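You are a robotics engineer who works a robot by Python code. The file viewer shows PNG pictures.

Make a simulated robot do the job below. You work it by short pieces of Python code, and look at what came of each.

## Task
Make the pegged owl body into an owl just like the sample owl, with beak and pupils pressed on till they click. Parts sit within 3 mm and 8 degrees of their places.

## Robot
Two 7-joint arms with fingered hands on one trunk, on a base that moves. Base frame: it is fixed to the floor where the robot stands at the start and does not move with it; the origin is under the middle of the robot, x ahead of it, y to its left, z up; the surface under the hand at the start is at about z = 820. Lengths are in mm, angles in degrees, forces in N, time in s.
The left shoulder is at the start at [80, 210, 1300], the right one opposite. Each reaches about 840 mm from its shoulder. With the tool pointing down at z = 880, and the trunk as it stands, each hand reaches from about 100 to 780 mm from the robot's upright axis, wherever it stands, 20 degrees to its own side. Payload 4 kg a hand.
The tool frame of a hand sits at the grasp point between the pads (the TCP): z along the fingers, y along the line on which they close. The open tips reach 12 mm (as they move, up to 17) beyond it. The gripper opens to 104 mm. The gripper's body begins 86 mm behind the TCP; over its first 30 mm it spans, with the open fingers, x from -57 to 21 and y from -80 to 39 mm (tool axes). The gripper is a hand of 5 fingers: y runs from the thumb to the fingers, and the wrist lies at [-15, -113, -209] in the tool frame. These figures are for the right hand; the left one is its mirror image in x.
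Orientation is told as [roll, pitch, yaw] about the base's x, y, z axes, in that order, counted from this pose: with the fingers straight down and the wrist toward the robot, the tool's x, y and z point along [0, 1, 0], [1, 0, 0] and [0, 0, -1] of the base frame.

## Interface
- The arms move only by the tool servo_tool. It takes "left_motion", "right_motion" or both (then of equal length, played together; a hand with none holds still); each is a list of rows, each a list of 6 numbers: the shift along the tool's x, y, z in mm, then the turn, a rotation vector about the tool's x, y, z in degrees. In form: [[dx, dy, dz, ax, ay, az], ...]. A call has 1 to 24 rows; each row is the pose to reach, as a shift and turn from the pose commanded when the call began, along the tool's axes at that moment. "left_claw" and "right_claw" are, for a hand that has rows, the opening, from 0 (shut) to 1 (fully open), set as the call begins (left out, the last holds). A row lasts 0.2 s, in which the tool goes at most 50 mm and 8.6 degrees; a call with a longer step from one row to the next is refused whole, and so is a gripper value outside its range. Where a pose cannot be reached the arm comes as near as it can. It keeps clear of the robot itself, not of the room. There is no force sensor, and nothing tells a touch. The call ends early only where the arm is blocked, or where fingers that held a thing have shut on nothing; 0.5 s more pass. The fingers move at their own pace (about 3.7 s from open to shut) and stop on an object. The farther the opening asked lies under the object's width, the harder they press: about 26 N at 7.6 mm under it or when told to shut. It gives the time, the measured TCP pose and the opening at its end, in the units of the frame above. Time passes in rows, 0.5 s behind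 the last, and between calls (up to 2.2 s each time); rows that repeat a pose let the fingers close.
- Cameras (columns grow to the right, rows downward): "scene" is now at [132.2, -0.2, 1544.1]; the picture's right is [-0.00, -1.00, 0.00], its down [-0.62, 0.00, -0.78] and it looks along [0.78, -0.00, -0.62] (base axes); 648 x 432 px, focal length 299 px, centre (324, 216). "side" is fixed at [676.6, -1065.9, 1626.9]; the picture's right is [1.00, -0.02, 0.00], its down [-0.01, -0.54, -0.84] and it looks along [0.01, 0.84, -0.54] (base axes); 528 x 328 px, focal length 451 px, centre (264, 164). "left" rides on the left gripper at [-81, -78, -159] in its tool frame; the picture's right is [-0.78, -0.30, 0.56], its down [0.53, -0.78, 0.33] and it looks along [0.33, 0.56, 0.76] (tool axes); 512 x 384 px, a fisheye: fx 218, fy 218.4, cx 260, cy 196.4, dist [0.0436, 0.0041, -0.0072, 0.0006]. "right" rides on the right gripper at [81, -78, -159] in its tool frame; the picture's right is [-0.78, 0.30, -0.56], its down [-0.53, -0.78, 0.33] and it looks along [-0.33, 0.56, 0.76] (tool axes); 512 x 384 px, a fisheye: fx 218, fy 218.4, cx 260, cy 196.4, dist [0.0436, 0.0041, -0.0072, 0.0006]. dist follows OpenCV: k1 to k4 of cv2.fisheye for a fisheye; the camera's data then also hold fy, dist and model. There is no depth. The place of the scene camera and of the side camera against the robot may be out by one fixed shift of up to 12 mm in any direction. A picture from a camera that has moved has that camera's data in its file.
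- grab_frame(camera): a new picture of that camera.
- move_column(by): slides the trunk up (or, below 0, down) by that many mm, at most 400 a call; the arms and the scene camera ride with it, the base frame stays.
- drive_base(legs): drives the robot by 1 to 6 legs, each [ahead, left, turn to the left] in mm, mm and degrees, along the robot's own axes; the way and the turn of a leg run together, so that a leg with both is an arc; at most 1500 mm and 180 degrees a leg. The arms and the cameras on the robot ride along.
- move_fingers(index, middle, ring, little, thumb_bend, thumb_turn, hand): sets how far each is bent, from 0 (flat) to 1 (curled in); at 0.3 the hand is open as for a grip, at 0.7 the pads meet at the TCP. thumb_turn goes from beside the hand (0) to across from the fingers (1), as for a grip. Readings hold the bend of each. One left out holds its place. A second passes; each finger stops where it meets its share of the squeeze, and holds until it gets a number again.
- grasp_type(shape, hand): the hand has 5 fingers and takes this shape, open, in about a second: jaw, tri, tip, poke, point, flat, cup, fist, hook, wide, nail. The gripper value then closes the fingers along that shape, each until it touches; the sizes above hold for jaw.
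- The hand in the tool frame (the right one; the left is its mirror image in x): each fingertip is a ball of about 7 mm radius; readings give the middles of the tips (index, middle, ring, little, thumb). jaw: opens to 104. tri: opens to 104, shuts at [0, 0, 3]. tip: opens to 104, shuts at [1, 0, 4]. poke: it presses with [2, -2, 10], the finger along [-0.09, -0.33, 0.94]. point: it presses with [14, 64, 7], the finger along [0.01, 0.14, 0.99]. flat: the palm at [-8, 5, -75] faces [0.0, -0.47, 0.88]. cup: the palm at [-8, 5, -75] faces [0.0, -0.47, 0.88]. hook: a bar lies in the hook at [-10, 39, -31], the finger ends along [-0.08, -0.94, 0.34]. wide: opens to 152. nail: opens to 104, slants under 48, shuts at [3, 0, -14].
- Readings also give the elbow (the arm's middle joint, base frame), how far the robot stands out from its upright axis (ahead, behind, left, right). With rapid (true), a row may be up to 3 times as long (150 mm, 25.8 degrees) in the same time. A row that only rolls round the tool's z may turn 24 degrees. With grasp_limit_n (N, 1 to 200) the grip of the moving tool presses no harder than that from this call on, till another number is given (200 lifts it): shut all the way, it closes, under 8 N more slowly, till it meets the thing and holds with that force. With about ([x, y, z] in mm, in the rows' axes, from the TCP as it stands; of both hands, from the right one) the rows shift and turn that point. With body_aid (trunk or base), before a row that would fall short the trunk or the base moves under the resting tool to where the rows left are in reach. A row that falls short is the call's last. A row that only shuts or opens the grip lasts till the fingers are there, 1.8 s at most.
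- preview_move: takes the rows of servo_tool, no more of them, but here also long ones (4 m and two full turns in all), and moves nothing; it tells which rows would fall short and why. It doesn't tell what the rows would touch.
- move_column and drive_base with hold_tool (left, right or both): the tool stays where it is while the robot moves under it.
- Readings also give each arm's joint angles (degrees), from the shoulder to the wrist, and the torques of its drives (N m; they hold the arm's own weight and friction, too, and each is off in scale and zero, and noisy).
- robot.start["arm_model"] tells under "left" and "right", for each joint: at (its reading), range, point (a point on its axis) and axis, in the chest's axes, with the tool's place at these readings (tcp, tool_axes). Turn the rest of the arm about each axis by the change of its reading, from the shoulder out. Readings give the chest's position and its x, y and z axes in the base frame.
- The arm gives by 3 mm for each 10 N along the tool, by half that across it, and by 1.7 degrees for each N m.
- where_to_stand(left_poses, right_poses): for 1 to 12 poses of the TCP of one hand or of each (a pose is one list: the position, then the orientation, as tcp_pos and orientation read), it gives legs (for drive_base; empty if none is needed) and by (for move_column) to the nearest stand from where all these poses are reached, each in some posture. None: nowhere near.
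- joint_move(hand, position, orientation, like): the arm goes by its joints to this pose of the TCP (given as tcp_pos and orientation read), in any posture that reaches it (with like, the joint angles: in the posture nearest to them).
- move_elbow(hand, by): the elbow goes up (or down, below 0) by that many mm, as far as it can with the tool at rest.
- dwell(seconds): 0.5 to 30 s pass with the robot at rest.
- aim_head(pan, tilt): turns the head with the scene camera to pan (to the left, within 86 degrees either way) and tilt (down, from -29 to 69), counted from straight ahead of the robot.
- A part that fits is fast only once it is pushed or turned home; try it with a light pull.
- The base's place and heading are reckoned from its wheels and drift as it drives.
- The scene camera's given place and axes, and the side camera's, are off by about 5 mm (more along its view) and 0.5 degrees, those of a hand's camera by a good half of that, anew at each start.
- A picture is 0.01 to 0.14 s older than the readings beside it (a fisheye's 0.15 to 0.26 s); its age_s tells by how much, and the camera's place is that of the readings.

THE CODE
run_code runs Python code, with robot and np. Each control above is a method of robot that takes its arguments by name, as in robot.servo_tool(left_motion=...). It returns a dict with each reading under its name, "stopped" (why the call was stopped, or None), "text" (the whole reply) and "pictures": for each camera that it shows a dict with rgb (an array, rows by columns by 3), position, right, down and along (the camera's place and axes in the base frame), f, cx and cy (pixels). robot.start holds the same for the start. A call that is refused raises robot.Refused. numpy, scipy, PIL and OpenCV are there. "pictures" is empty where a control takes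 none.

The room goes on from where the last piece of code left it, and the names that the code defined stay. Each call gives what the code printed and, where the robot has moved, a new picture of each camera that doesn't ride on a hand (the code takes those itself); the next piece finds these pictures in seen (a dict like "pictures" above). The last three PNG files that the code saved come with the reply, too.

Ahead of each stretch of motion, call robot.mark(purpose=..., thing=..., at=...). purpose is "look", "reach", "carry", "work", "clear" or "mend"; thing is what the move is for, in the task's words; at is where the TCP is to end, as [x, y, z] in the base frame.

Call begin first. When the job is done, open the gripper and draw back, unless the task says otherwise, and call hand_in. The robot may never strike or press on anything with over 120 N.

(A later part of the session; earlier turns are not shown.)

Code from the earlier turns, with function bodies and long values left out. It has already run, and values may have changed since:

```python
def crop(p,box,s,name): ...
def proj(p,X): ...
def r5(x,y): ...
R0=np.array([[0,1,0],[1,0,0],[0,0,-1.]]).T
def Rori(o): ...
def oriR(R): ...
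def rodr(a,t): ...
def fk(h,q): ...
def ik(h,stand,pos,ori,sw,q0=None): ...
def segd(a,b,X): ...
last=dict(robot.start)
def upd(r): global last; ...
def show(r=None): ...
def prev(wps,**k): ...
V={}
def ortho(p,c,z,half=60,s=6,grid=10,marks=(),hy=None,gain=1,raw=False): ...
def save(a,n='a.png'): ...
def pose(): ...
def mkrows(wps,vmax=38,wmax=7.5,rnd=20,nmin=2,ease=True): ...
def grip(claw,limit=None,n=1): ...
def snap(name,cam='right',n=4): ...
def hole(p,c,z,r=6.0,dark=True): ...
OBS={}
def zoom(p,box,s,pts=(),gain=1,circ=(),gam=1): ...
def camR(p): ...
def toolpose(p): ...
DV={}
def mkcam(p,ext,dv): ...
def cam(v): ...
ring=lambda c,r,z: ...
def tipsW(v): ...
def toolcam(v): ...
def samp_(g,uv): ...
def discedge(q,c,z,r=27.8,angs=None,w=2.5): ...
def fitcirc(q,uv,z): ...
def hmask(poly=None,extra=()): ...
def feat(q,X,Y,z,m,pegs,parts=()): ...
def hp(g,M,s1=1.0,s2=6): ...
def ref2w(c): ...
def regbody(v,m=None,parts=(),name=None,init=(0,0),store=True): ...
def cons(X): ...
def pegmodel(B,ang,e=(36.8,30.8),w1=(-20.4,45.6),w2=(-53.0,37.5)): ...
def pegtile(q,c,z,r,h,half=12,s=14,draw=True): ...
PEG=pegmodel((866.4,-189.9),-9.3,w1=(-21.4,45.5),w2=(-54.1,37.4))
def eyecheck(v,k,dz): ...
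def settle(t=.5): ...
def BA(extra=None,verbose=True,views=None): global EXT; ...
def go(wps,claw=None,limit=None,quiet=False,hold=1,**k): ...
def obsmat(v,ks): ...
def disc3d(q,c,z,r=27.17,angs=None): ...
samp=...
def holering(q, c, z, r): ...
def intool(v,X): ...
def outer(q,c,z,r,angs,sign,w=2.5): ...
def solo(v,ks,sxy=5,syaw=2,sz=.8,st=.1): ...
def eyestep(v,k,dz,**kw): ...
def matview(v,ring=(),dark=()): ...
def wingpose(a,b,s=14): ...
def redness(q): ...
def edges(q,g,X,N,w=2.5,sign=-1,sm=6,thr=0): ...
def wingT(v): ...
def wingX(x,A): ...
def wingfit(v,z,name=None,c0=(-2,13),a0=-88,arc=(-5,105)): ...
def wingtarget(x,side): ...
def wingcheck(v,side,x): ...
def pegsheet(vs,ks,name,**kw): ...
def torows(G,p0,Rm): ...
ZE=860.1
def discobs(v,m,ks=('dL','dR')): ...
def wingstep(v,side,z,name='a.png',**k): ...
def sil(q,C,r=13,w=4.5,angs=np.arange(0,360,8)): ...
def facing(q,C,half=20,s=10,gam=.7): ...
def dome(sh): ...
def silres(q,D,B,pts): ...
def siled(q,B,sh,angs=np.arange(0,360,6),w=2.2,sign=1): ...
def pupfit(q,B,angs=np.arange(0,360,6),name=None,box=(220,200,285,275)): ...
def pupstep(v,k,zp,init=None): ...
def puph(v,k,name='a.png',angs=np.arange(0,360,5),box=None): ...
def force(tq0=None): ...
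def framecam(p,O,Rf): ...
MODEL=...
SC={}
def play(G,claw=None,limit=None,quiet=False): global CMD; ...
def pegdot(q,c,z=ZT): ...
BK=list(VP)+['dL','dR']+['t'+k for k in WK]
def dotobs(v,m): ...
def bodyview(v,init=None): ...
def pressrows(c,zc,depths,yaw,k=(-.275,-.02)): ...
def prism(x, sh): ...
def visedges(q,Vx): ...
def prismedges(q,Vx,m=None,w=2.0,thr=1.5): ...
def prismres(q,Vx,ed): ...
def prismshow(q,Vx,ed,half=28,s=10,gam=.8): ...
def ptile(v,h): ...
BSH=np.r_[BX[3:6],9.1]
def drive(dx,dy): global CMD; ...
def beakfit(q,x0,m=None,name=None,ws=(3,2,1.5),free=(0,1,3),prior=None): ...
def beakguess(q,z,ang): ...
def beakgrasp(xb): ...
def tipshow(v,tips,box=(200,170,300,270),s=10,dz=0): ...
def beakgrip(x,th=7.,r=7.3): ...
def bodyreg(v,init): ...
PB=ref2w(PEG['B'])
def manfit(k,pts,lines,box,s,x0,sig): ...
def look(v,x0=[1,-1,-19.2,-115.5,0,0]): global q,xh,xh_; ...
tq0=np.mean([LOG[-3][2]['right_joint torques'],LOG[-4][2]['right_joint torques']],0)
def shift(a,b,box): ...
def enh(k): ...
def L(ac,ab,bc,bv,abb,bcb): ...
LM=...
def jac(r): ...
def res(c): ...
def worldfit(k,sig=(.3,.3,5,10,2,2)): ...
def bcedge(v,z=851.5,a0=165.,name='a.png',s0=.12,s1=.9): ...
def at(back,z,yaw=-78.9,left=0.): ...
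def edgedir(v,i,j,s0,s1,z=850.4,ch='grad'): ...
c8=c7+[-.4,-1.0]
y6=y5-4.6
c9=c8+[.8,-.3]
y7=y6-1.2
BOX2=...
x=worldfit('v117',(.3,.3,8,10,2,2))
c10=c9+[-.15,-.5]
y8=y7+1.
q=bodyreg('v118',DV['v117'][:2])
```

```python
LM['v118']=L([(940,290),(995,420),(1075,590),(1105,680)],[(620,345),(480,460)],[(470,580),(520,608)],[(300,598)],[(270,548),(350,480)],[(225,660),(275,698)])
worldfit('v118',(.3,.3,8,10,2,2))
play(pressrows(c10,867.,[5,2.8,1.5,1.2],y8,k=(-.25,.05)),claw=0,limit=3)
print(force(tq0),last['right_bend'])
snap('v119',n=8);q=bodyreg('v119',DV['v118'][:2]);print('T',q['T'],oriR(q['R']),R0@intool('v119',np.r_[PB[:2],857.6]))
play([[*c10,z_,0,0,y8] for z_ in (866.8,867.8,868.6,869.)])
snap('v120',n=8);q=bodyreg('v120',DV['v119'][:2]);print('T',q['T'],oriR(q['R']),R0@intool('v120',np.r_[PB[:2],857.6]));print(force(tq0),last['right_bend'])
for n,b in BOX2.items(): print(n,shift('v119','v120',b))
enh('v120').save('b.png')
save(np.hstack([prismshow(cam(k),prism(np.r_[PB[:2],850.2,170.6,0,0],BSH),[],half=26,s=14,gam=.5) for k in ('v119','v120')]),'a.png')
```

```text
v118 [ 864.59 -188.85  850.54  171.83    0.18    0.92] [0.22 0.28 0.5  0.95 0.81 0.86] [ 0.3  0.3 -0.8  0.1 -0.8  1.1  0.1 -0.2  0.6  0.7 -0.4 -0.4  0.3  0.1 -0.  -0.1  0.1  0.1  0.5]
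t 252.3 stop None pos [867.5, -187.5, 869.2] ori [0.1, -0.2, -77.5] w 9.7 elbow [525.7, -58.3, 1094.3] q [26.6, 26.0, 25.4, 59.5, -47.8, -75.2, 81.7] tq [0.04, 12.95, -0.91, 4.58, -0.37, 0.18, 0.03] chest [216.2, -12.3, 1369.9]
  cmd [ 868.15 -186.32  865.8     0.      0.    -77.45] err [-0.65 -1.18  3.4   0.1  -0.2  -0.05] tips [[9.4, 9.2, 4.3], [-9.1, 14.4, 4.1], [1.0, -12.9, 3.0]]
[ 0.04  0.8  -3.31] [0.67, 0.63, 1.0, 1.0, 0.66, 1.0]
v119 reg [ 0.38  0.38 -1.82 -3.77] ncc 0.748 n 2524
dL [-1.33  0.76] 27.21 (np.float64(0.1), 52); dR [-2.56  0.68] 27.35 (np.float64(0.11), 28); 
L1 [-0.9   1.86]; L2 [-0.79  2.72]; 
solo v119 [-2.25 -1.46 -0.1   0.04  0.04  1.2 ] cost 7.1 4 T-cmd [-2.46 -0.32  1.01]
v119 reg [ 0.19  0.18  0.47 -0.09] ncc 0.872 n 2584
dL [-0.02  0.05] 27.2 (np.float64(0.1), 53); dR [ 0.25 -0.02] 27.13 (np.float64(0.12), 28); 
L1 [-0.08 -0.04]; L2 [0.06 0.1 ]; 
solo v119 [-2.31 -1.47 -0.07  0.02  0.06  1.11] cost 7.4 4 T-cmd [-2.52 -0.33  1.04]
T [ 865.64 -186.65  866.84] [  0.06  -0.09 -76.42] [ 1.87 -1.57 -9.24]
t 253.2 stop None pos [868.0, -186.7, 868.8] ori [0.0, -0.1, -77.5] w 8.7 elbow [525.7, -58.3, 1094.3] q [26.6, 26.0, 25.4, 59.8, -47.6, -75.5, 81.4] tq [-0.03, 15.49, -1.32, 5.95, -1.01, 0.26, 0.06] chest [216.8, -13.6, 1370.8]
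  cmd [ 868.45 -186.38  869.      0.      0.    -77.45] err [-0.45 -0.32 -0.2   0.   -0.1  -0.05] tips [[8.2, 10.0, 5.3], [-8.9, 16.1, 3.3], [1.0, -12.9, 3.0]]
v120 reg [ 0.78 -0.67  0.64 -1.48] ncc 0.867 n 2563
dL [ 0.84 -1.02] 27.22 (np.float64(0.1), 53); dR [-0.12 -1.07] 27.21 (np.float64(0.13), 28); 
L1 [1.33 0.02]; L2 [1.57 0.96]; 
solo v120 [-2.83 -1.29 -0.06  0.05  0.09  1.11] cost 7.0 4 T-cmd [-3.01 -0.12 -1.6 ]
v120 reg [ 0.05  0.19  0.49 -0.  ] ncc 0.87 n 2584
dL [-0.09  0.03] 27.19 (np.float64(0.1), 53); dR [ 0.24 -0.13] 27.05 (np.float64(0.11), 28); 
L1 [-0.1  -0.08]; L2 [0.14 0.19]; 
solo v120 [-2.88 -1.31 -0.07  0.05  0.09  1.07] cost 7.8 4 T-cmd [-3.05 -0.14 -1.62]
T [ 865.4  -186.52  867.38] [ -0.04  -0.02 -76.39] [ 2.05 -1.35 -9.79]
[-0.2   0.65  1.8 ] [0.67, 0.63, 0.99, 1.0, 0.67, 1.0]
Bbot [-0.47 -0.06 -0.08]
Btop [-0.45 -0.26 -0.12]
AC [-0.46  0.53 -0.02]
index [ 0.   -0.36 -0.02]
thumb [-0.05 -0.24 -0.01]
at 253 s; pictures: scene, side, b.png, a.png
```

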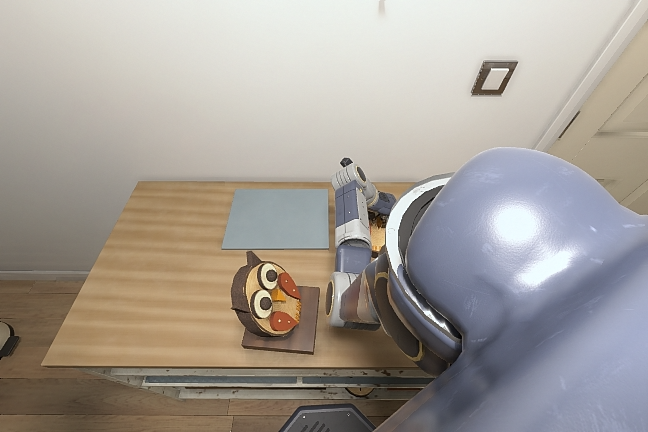

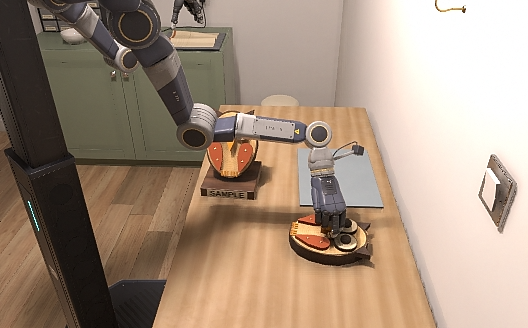

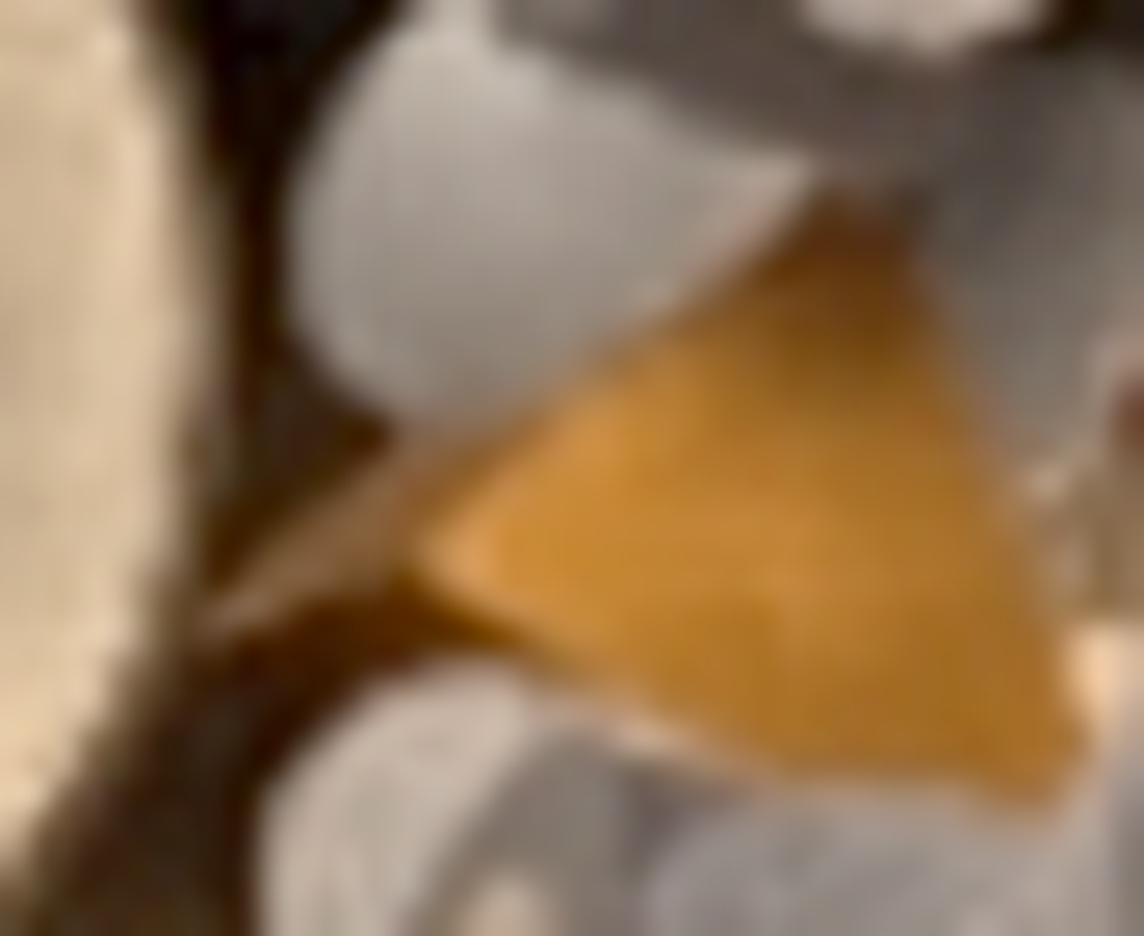

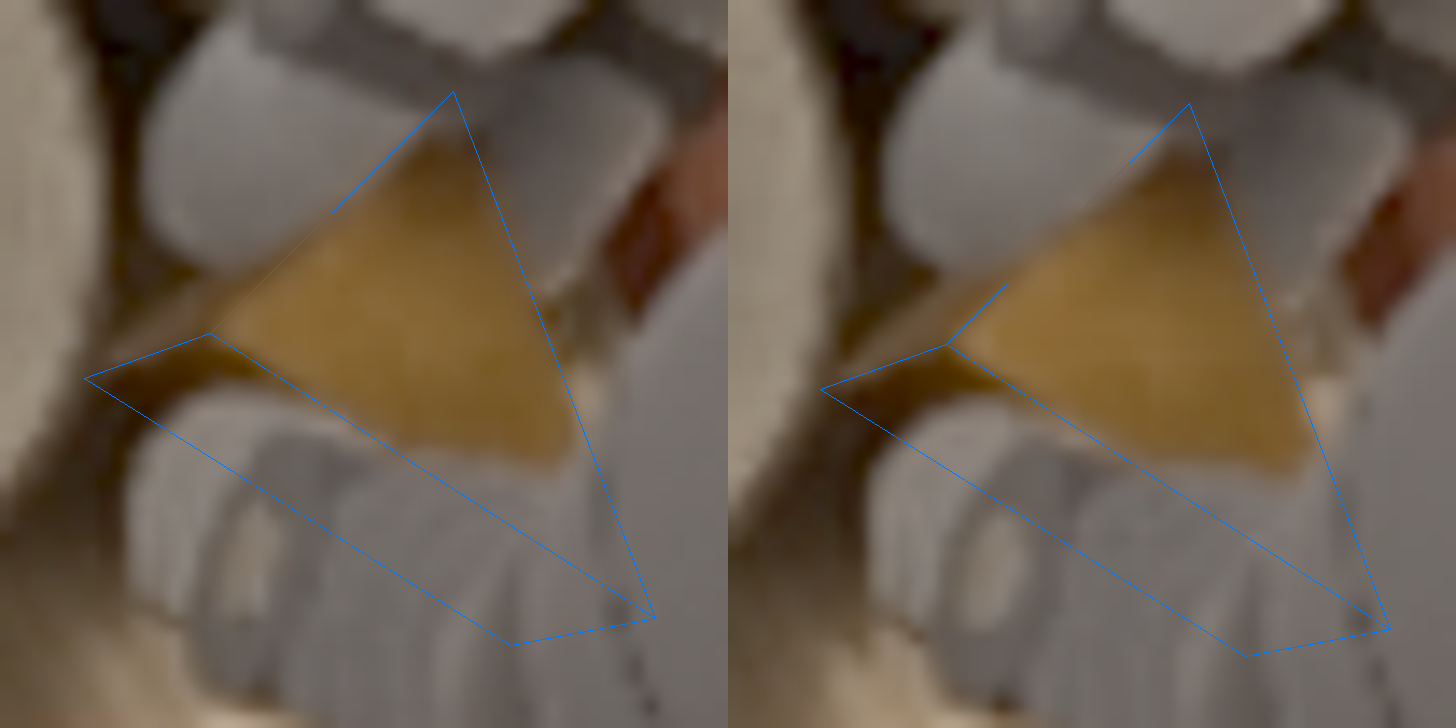

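```python
robot.mark(purpose='clear',thing='beak',at=[872.,-185.,905.])
r=upd(robot.move_fingers(index=.665,middle=.58,thumb_bend=.59,hand='right'));print(r['right_fingertips'],r['right_bend'],r['stopped'],r['right_tcp_pos'],force(tq0))
snap('v121',n=8);q=bodyreg('v121',DV['v120'][:2]);print('T',q['T'],oriR(q['R']),R0@intool('v121',np.r_[PB[:2],857.6]))
save(prismshow(q,prism(np.r_[PB[:2],850.2,170.6,0,0],BSH),[],half=32,s=16,gam=.55),'a.png')
```

```text
[[8.5, 11.2, 5.8], [-8.9, 20.3, 5.0], [-25.1, -5.7, -61.5], [-36.0, -6.9, -67.5], [0.1, -17.8, 3.3]] [0.66, 0.59, 0.99, 1.0, 0.63, 1.0] None [869.3, -187.1, 869.1] [-0.49 -0.9  -0.  ]
v121 reg [ 1.15 -0.56  0.69 -1.2 ] ncc 0.866 n 2564
dL [ 1.39 -0.91] 27.12 (np.float64(0.1), 53); dR [ 0.69 -0.88] 27.08 (np.float64(0.1), 28); 
L1 [2.01 0.  ]; L2 [2.28 0.93]; 
solo v121 [-4.04 -1.09  0.14  0.05  0.1   1.01] cost 7.9 4 T-cmd [-2.69  0.23 -0.6 ]
v121 reg [ 0.01  0.09  0.39 -0.34] ncc 0.87 n 2580
dL [-0.18 -0.  ] 27.15 (np.float64(0.1), 53); dR [ 0.05 -0.3 ] 27.21 (np.float64(0.12), 28); 
L1 [-0.08 -0.1 ]; L2 [0.16 0.23]; 
solo v121 [-3.99 -1.08  0.12  0.08  0.1   1.06] cost 7.6 4 T-cmd [-2.65  0.24 -0.62]
T [ 865.81 -186.14  868.38] [  0.1    0.01 -76.37] [  2.34  -1.86 -10.77]
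at 254 s; pictures: scene, side, a.png
```

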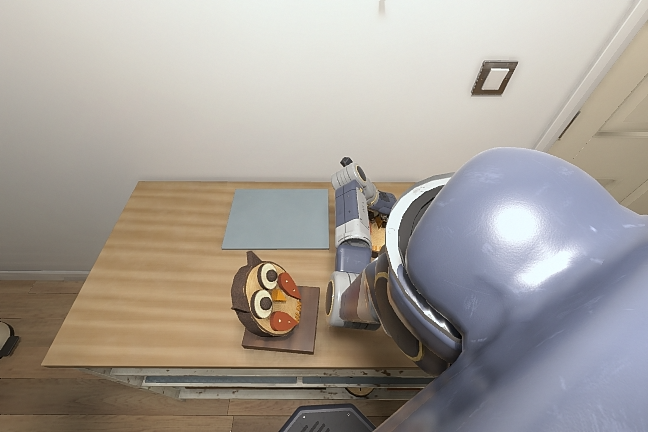

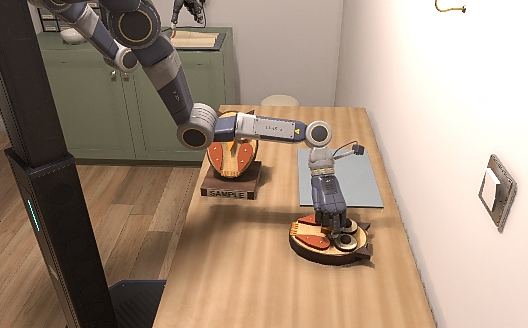

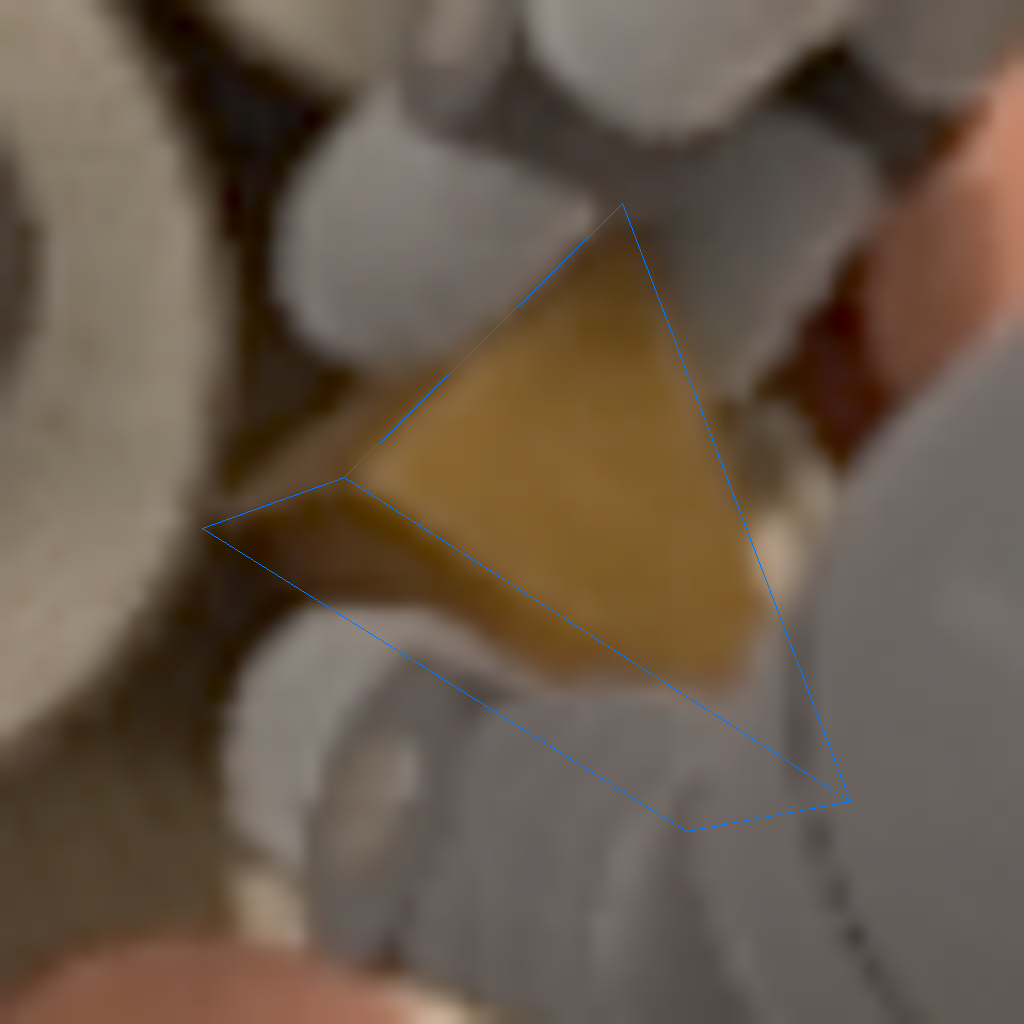

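```python
c11=c10+2.3*np.array([.972,.235])
play([[*(c10+t_*(c11-c10)),z_,0,0,y8] for z_,t_ in zip((869.3,870.5,873,877,883,892,901,905),(.6,1,1,1,1,1,1,1))])
snap('v122',n=10);q=bodyreg('v122',DV['v121'][:2]);print('T',q['T'],oriR(q['R']))
u=proj(q,prism(np.r_[PB[:2],850.6,170.6,0,0],BSH).mean(0)).astype(int);box=(u[0]-22,u[1]-18,u[0]+22,u[1]+22);print(box);enh('v122').save('b.png')
save(np.hstack([prismshow(q,prism(np.r_[PB[:2],z_,170.6,0,0],BSH),[],half=26,s=14,gam=.6) for z_ in (850.2,852.4)]),'a.png')
crop(V['v122'],(130,110,370,370),4,'c.png')
```

```text
t 256.4 stop None pos [872.2, -185.5, 906.9] ori [0.1, -0.2, -77.4] w 19.5 elbow [529.5, -58.3, 1094.2] q [25.8, 27.0, 25.3, 66.0, -47.0, -80.9, 76.9] tq [0.44, 15.19, -1.07, 5.23, -1.07, 0.18, 0.06] chest [216.6, -13.3, 1370.9]
  cmd [ 870.69 -185.84  905.      0.      0.    -77.45] err [ 1.51  0.34  1.9   0.1  -0.2   0.05] tips [[8.5, 11.2, 5.8], [-11.4, 24.4, 5.4], [-0.1, -21.2, 3.2]]
v122 reg [ 0.11 -0.96  0.71 -2.91] ncc 0.797 n 3159
dL [-0.84 -1.36] 27.6 (np.float64(0.15), 60); dR [-1.5  -2.22] 27.51 (np.float64(0.16), 36); 
L1 [-1.54  0.37]; L2 [-1.8   1.03]; 
solo v122 [-3.35 -1.86 -3.25 -0.08  0.19  0.83] cost 54.8 5 T-cmd [-2.54  0.62 -0.39]
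v122 reg [-0.06 -0.22  0.52 -0.83] ncc 0.864 n 3150
dL [-0.22 -0.39] 27.16 (np.float64(0.14), 60); dR [ 0.12 -0.48] 27.12 (np.float64(0.13), 36); 
L1 [-0.42  0.08]; L2 [-0.17  0.25]; 
solo v122 [-3.24 -1.89 -3.44 -0.    0.07  0.97] cost 28.6 5 T-cmd [-2.43  0.59 -0.58]
T [ 868.26 -185.24  904.42] [  0.08  -0.12 -76.49]
(np.int64(218), np.int64(226), np.int64(262), np.int64(266))
at 256 s; pictures: scene, side, b.png, a.png, c.png
```

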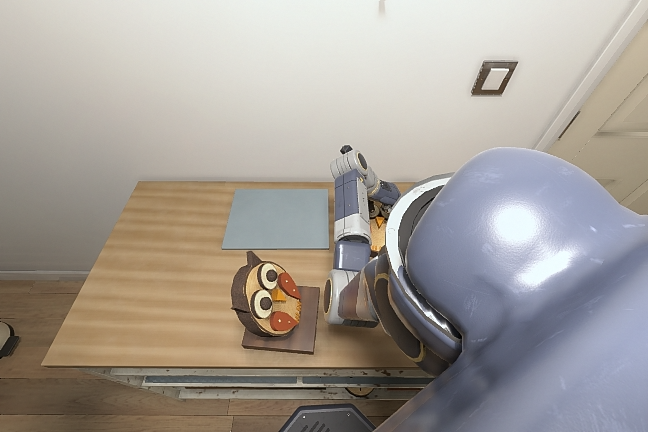

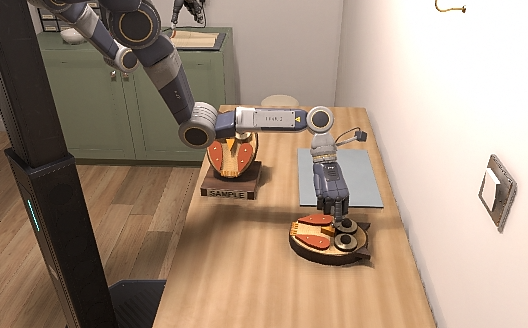

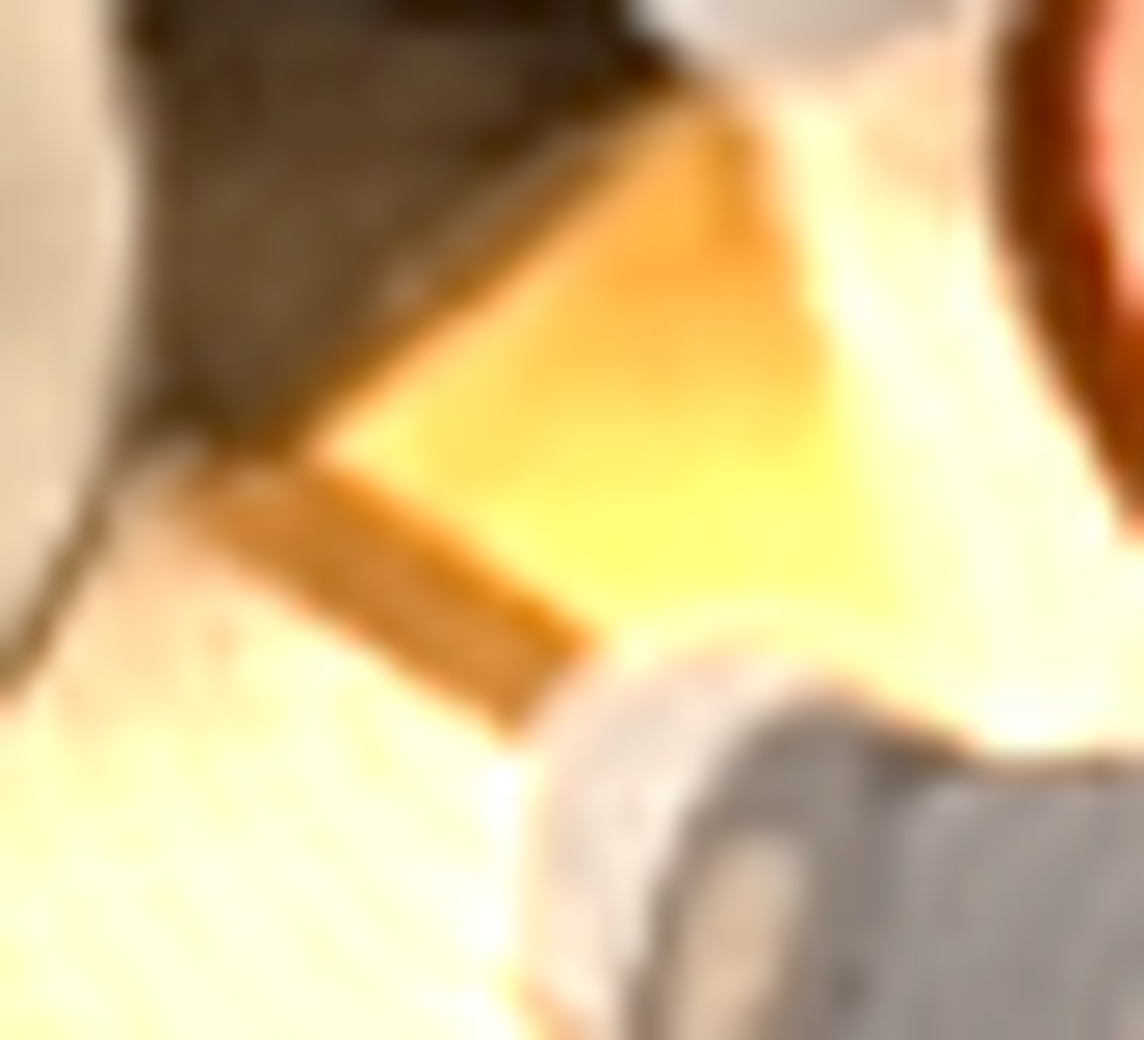

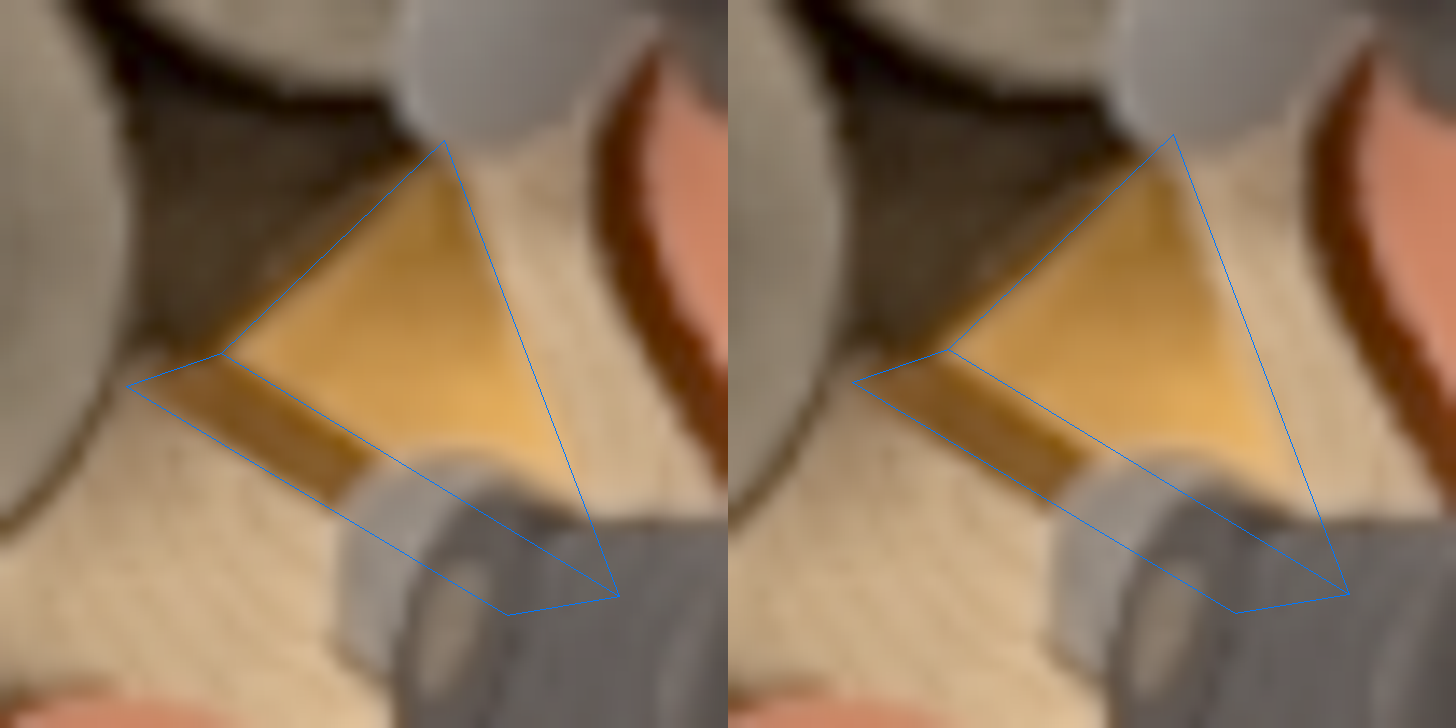

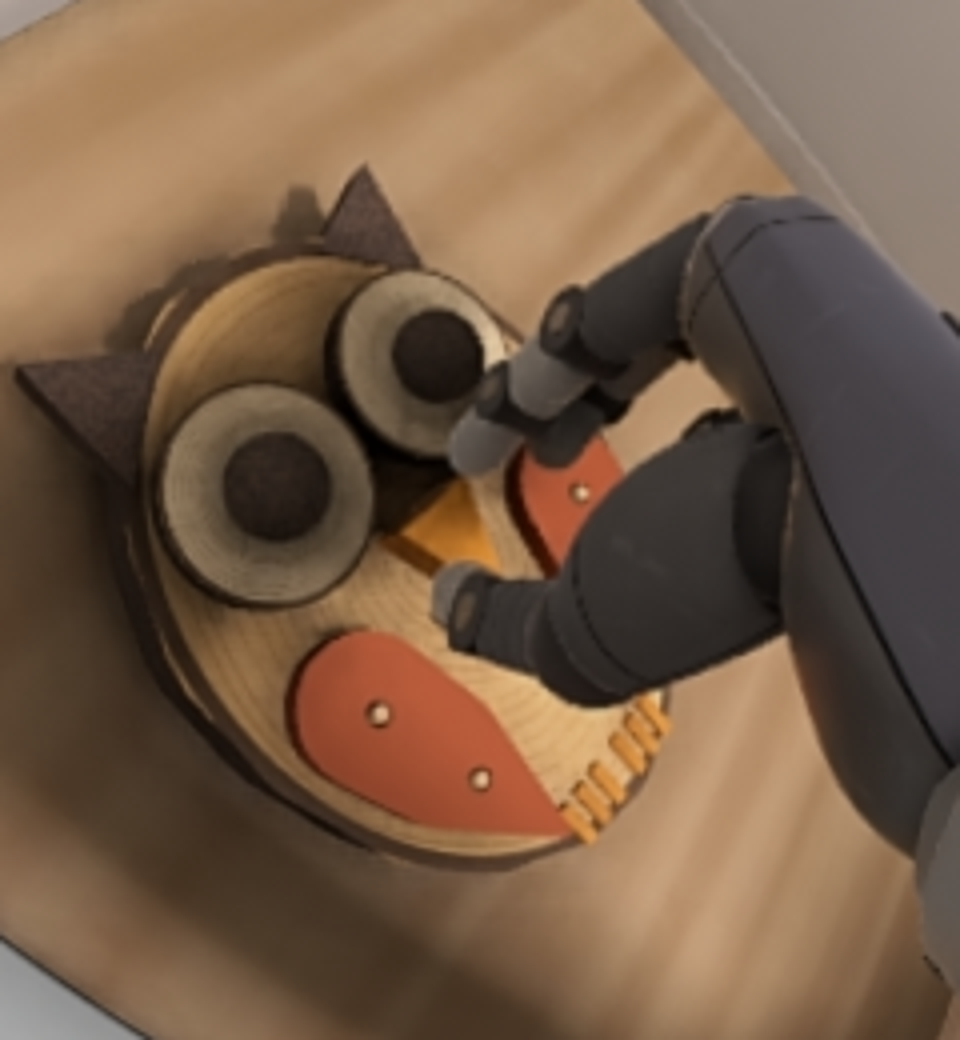

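```python
LM['v122']=L([(770,150),(810,300),(870,470),(920,600)],[(640,148),(500,280),(360,405)],[(340,468),(450,538),(560,608)],[(230,468)],[],[(230,560),(380,660),(490,730)])
worldfit('v122',(.3,.3,8,10,2,2))
for k in ('EL','ER'): puph('v122',k,'t.png')
wp=[([862,-196,950],-72),([815,-265,1015],-45)];print(prev(wp))
print([round(segd(*ik('right',(216,-16.6,45.7,1371),r_[:3],r_[3:],-15)[2:],samp)) for r_ in mkrows(wp)])
robot.mark(purpose='clear',thing='owl',at=[815.,-265.,1015.])
go(wp,claw=1,limit=26,vmax=16,wmax=4,hold=1)
snap('v123',n=10);crop(V['v123'],(110,120,310,320),5,'a.png')
snap('sd123','side',12);crop(V['sd123'],(190,100,390,280),5,'b.png')
```

```text
v122 [ 864.57 -188.89  849.88  169.01   -0.37   -1.24] [0.27 0.27 0.63 0.83 0.82 1.04] [-0.6  0.8  0.6 -0.1  0.1 -0.4 -0.3  0.3 -0.1 -0.4 -0.1 -0.3 -0.1 -0.3  0.  -0.2 -0.1 -0.2 -0.2 -0.6]
v122 EL offset [ 0.2  -0.36] slope [-0.12 -0.38] gap over eye 1.72 across -0.3 0.15 72
v122 ER offset [-0.02 -0.1 ] slope [-0.17 -0.69] gap over eye 1.15 across -0.01 0.24 72
every row is in reach
right fingertips at the last pose, as now bent (base frame): [[828.0, -267.0, 1011.0], [823.0, -290.0, 1011.0], [792.0, -279.0, 1078.0], [783.0, -286.0, 1083.0], [798.0, -250.0, 1013.0]]
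[178, 178, 181, 184, 187, 189, 190]
t 259.2 stop None pos [813.4, -264.5, 1018.2] ori [0.1, -0.3, -44.8] w 98.7 elbow [481.7, -89.4, 1077.8] q [37.3, 15.6, 29.5, 102.6, -20.8, -80.7, 18.9] tq [0.52, 10.85, -0.49, 5.39, -0.37, 0.94, 0.11] chest [216.7, -13.2, 1369.9]
  cmd [ 815. -265. 1015.    0.    0.  -45.] err [-1.6  0.5  3.2  0.1 -0.3  0.2] tips [[8.8, 59.2, 2.9], [-8.6, 58.0, 4.4], [-0.9, -60.4, 1.2]]
at 259 s; pictures: scene, side, t.png, a.png, b.png
```

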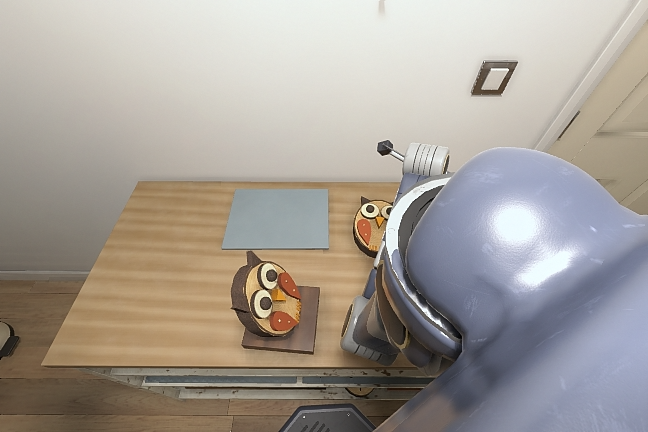

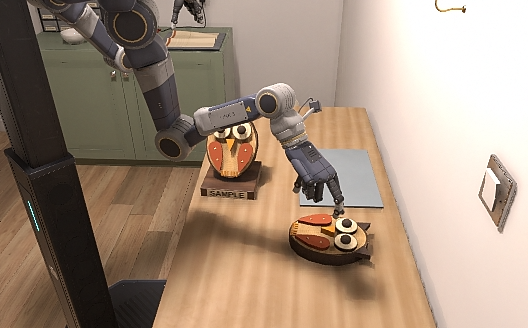

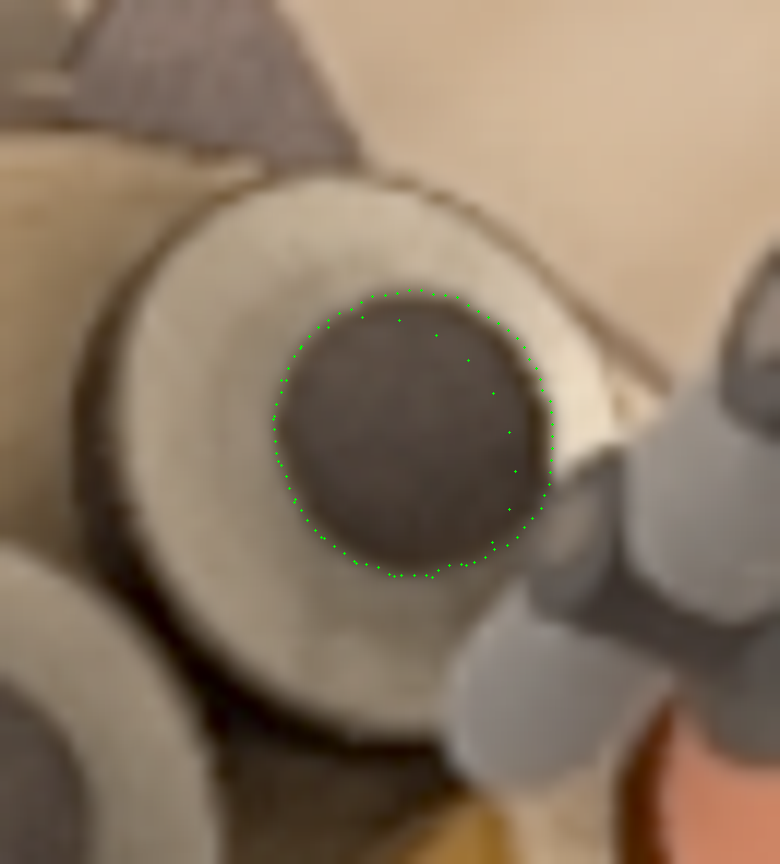

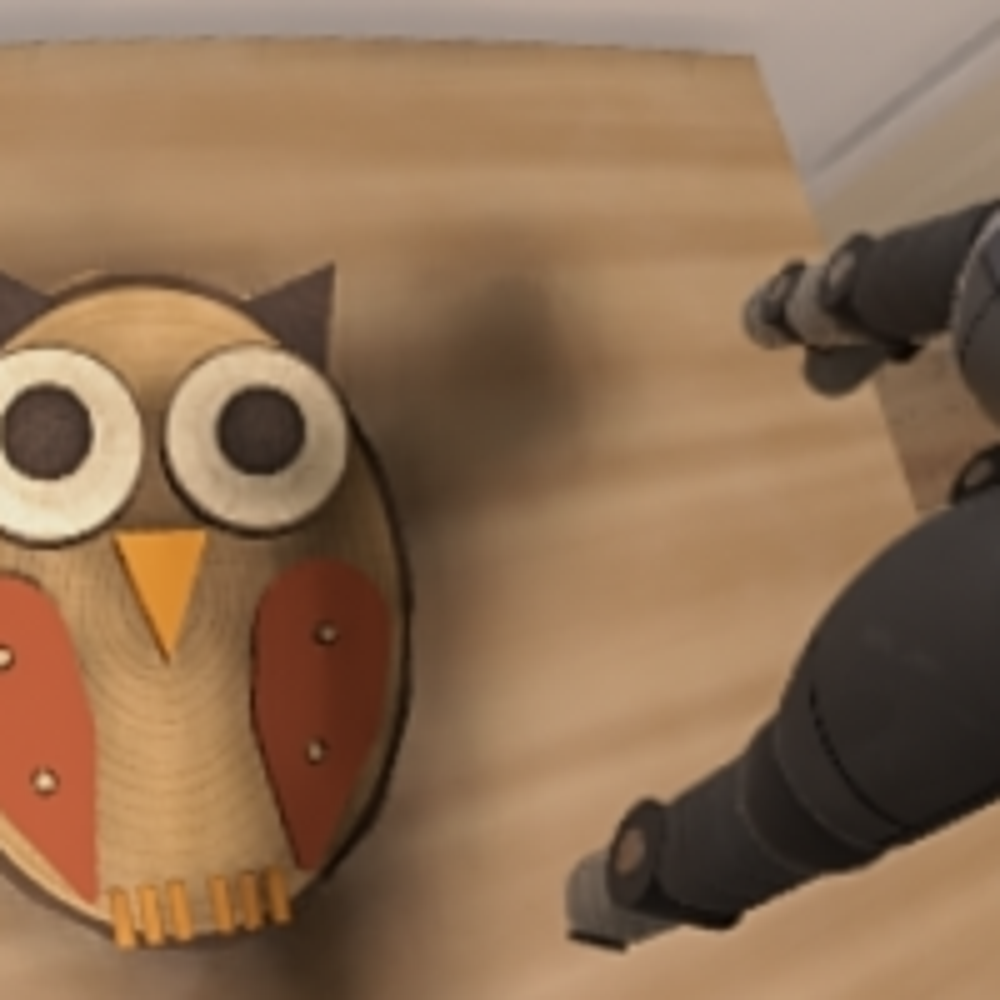

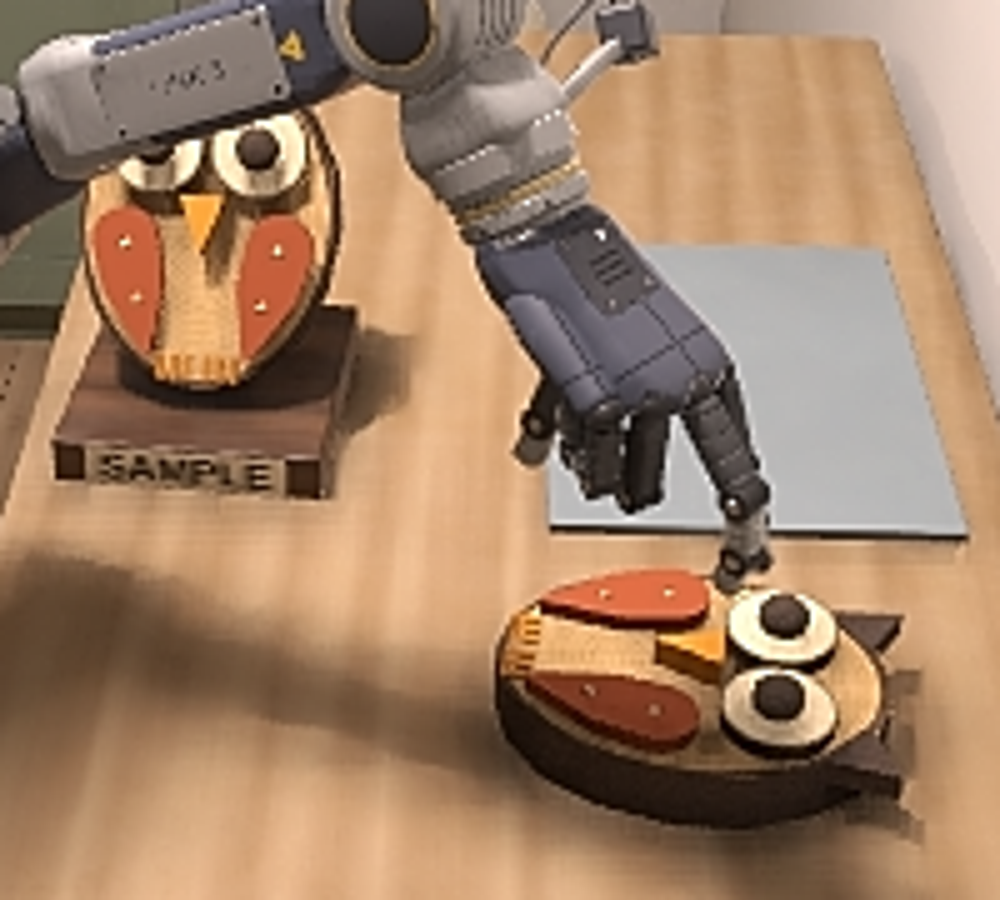

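```python
v='v123';DV[v]=np.r_[-1,0,0,0,0,1.];q=cam(v)
for k,(a,b) in {'tL1':(3,658),'tL2':(44,781),'tR1':(327,633),'tR2':(315,750)}.items(): OBS[(v,k)]=np.array([110+a/5-.5,120+b/5-.5])
solo(v,BK,syaw=2,sxy=10,sz=2,st=.3);ones=np.ones((384,512),np.uint8)
for it in range(2): discobs(v,ones);dotobs(v,ones);q=solo(v,BK,syaw=2,sxy=10,sz=2,st=.3)
x=beakfit(q,np.r_[PB[:2],850.2,170.6,0,0],None,'t.png',ws=(1.8,1.4));print('beak off',x[:2]-PB[:2],x[3]-170.6)
for k in ('EL','ER'):
    pg=ref2w(PEG[k]);A_=[];b_=[]
    for vv in ('v123','v122','v82'):
        qq=cam(vv);b,md,n=pupfit(qq,np.r_[pg[:2],ZE+1],np.arange(0,360,5));dd=b+[0,0,4]-qq['position'];s_=dd[:2]/-dd[2];A_+=[[1,0,s_[0]],[0,1,s_[1]]];b_+=list(b[:2]-pg[:2]);print(k,vv,b[:2]-pg[:2],s_,md)
    print(k,'x,y,gap',np.linalg.lstsq(np.array(A_),np.array(b_),rcond=None)[0]+[0,0,1])
for k in ('EL','ER'):
    pg=np.array(MODEL[k],float);A_=[];b_=[]
    for n_,qq in SC.items():
        try:
            b,md,n=pupfit(qq,np.r_[pg[:2],11.],np.arange(0,360,5));dd=b+[0,0,4]-qq['position'];s_=dd[:2]/-dd[2];A_+=[[1,0,s_[0]],[0,1,s_[1]]];b_+=list(b[:2]-pg[:2])
        except Exception as e_: print(repr(e_))
    print('sample',k,np.linalg.lstsq(np.array(A_),np.array(b_),rcond=None)[0]+[0,0,1])
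crop(V[v],(70,160,210,320),6,'a.png')
V['sdstart']=robot.start['pictures']['side'];print('sample shift px',shift('sdstart','sd123',(200,183,258,201)))
save(np.hstack([zoom(V[k],(280,200,385,275),6) for k in ('sdstart','sd123')]),'b.png')
```

```text
solo v123 [-1.1  -1.15  0.45  0.12 -0.02  0.66] cost 6.6 4 T-cmd [-2.   -0.48  1.57]
dL [-0.17 -0.12] 27.4 (np.float64(0.15), 60); dR [ 0.22 -1.13] 27.43 (np.float64(0.25), 60); 
L1 [-0.05  0.08]; L2 [-0.1   0.12]; R1 [-0.39 -0.55]; R2 [-0.15  0.1 ]; 
solo v123 [ 0.05 -1.76 -0.86  0.33  0.21  0.84] cost 13.2 6 T-cmd [-0.85 -1.09  0.26]
dL [-0.36  0.2 ] 27.27 (np.float64(0.14), 60); dR [ 0.22 -0.53] 27.28 (np.float64(0.23), 60); 
L1 [-0.05  0.12]; L2 [0.02 0.07]; R1 [-0.06 -0.21]; R2 [0.25 0.25]; 
solo v123 [ 0.03 -1.77 -0.85  0.33  0.2   0.84] cost 13.2 6 T-cmd [-0.87 -1.09  0.27]
beak [ 864.22 -188.84  850.2   170.22    0.      0.  ] med 0.1 45
beak off [-0.35  0.  ] -0.3785553095878811
EL v123 [ 0.68 -0.03] [ 0.3  -0.04] 0.18
EL v122 [ 0.2  -0.36] [-0.12 -0.38] 0.15
EL v82 [ 0.23 -0.32] [-0.08 -0.43] 0.15
EL x,y,gap [0.33 0.05 2.01]
ER v123 [ 0.21 -0.11] [ 0.27 -0.24] 0.18
ER v122 [-0.02 -0.1 ] [-0.17 -0.69] 0.24
ER v82 [ 0.22 -0.27] [-0.14 -0.75] 0.5
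ER x,y,gap [ 0.14 -0.03  1.23]
sample EL [ 0.37 -0.07  1.44]
sample ER [-0.09 -0.09  1.17]
sample shift px [ 0.03 -0.01  0.02]
at 259 s; pictures: t.png, a.png, b.png
```

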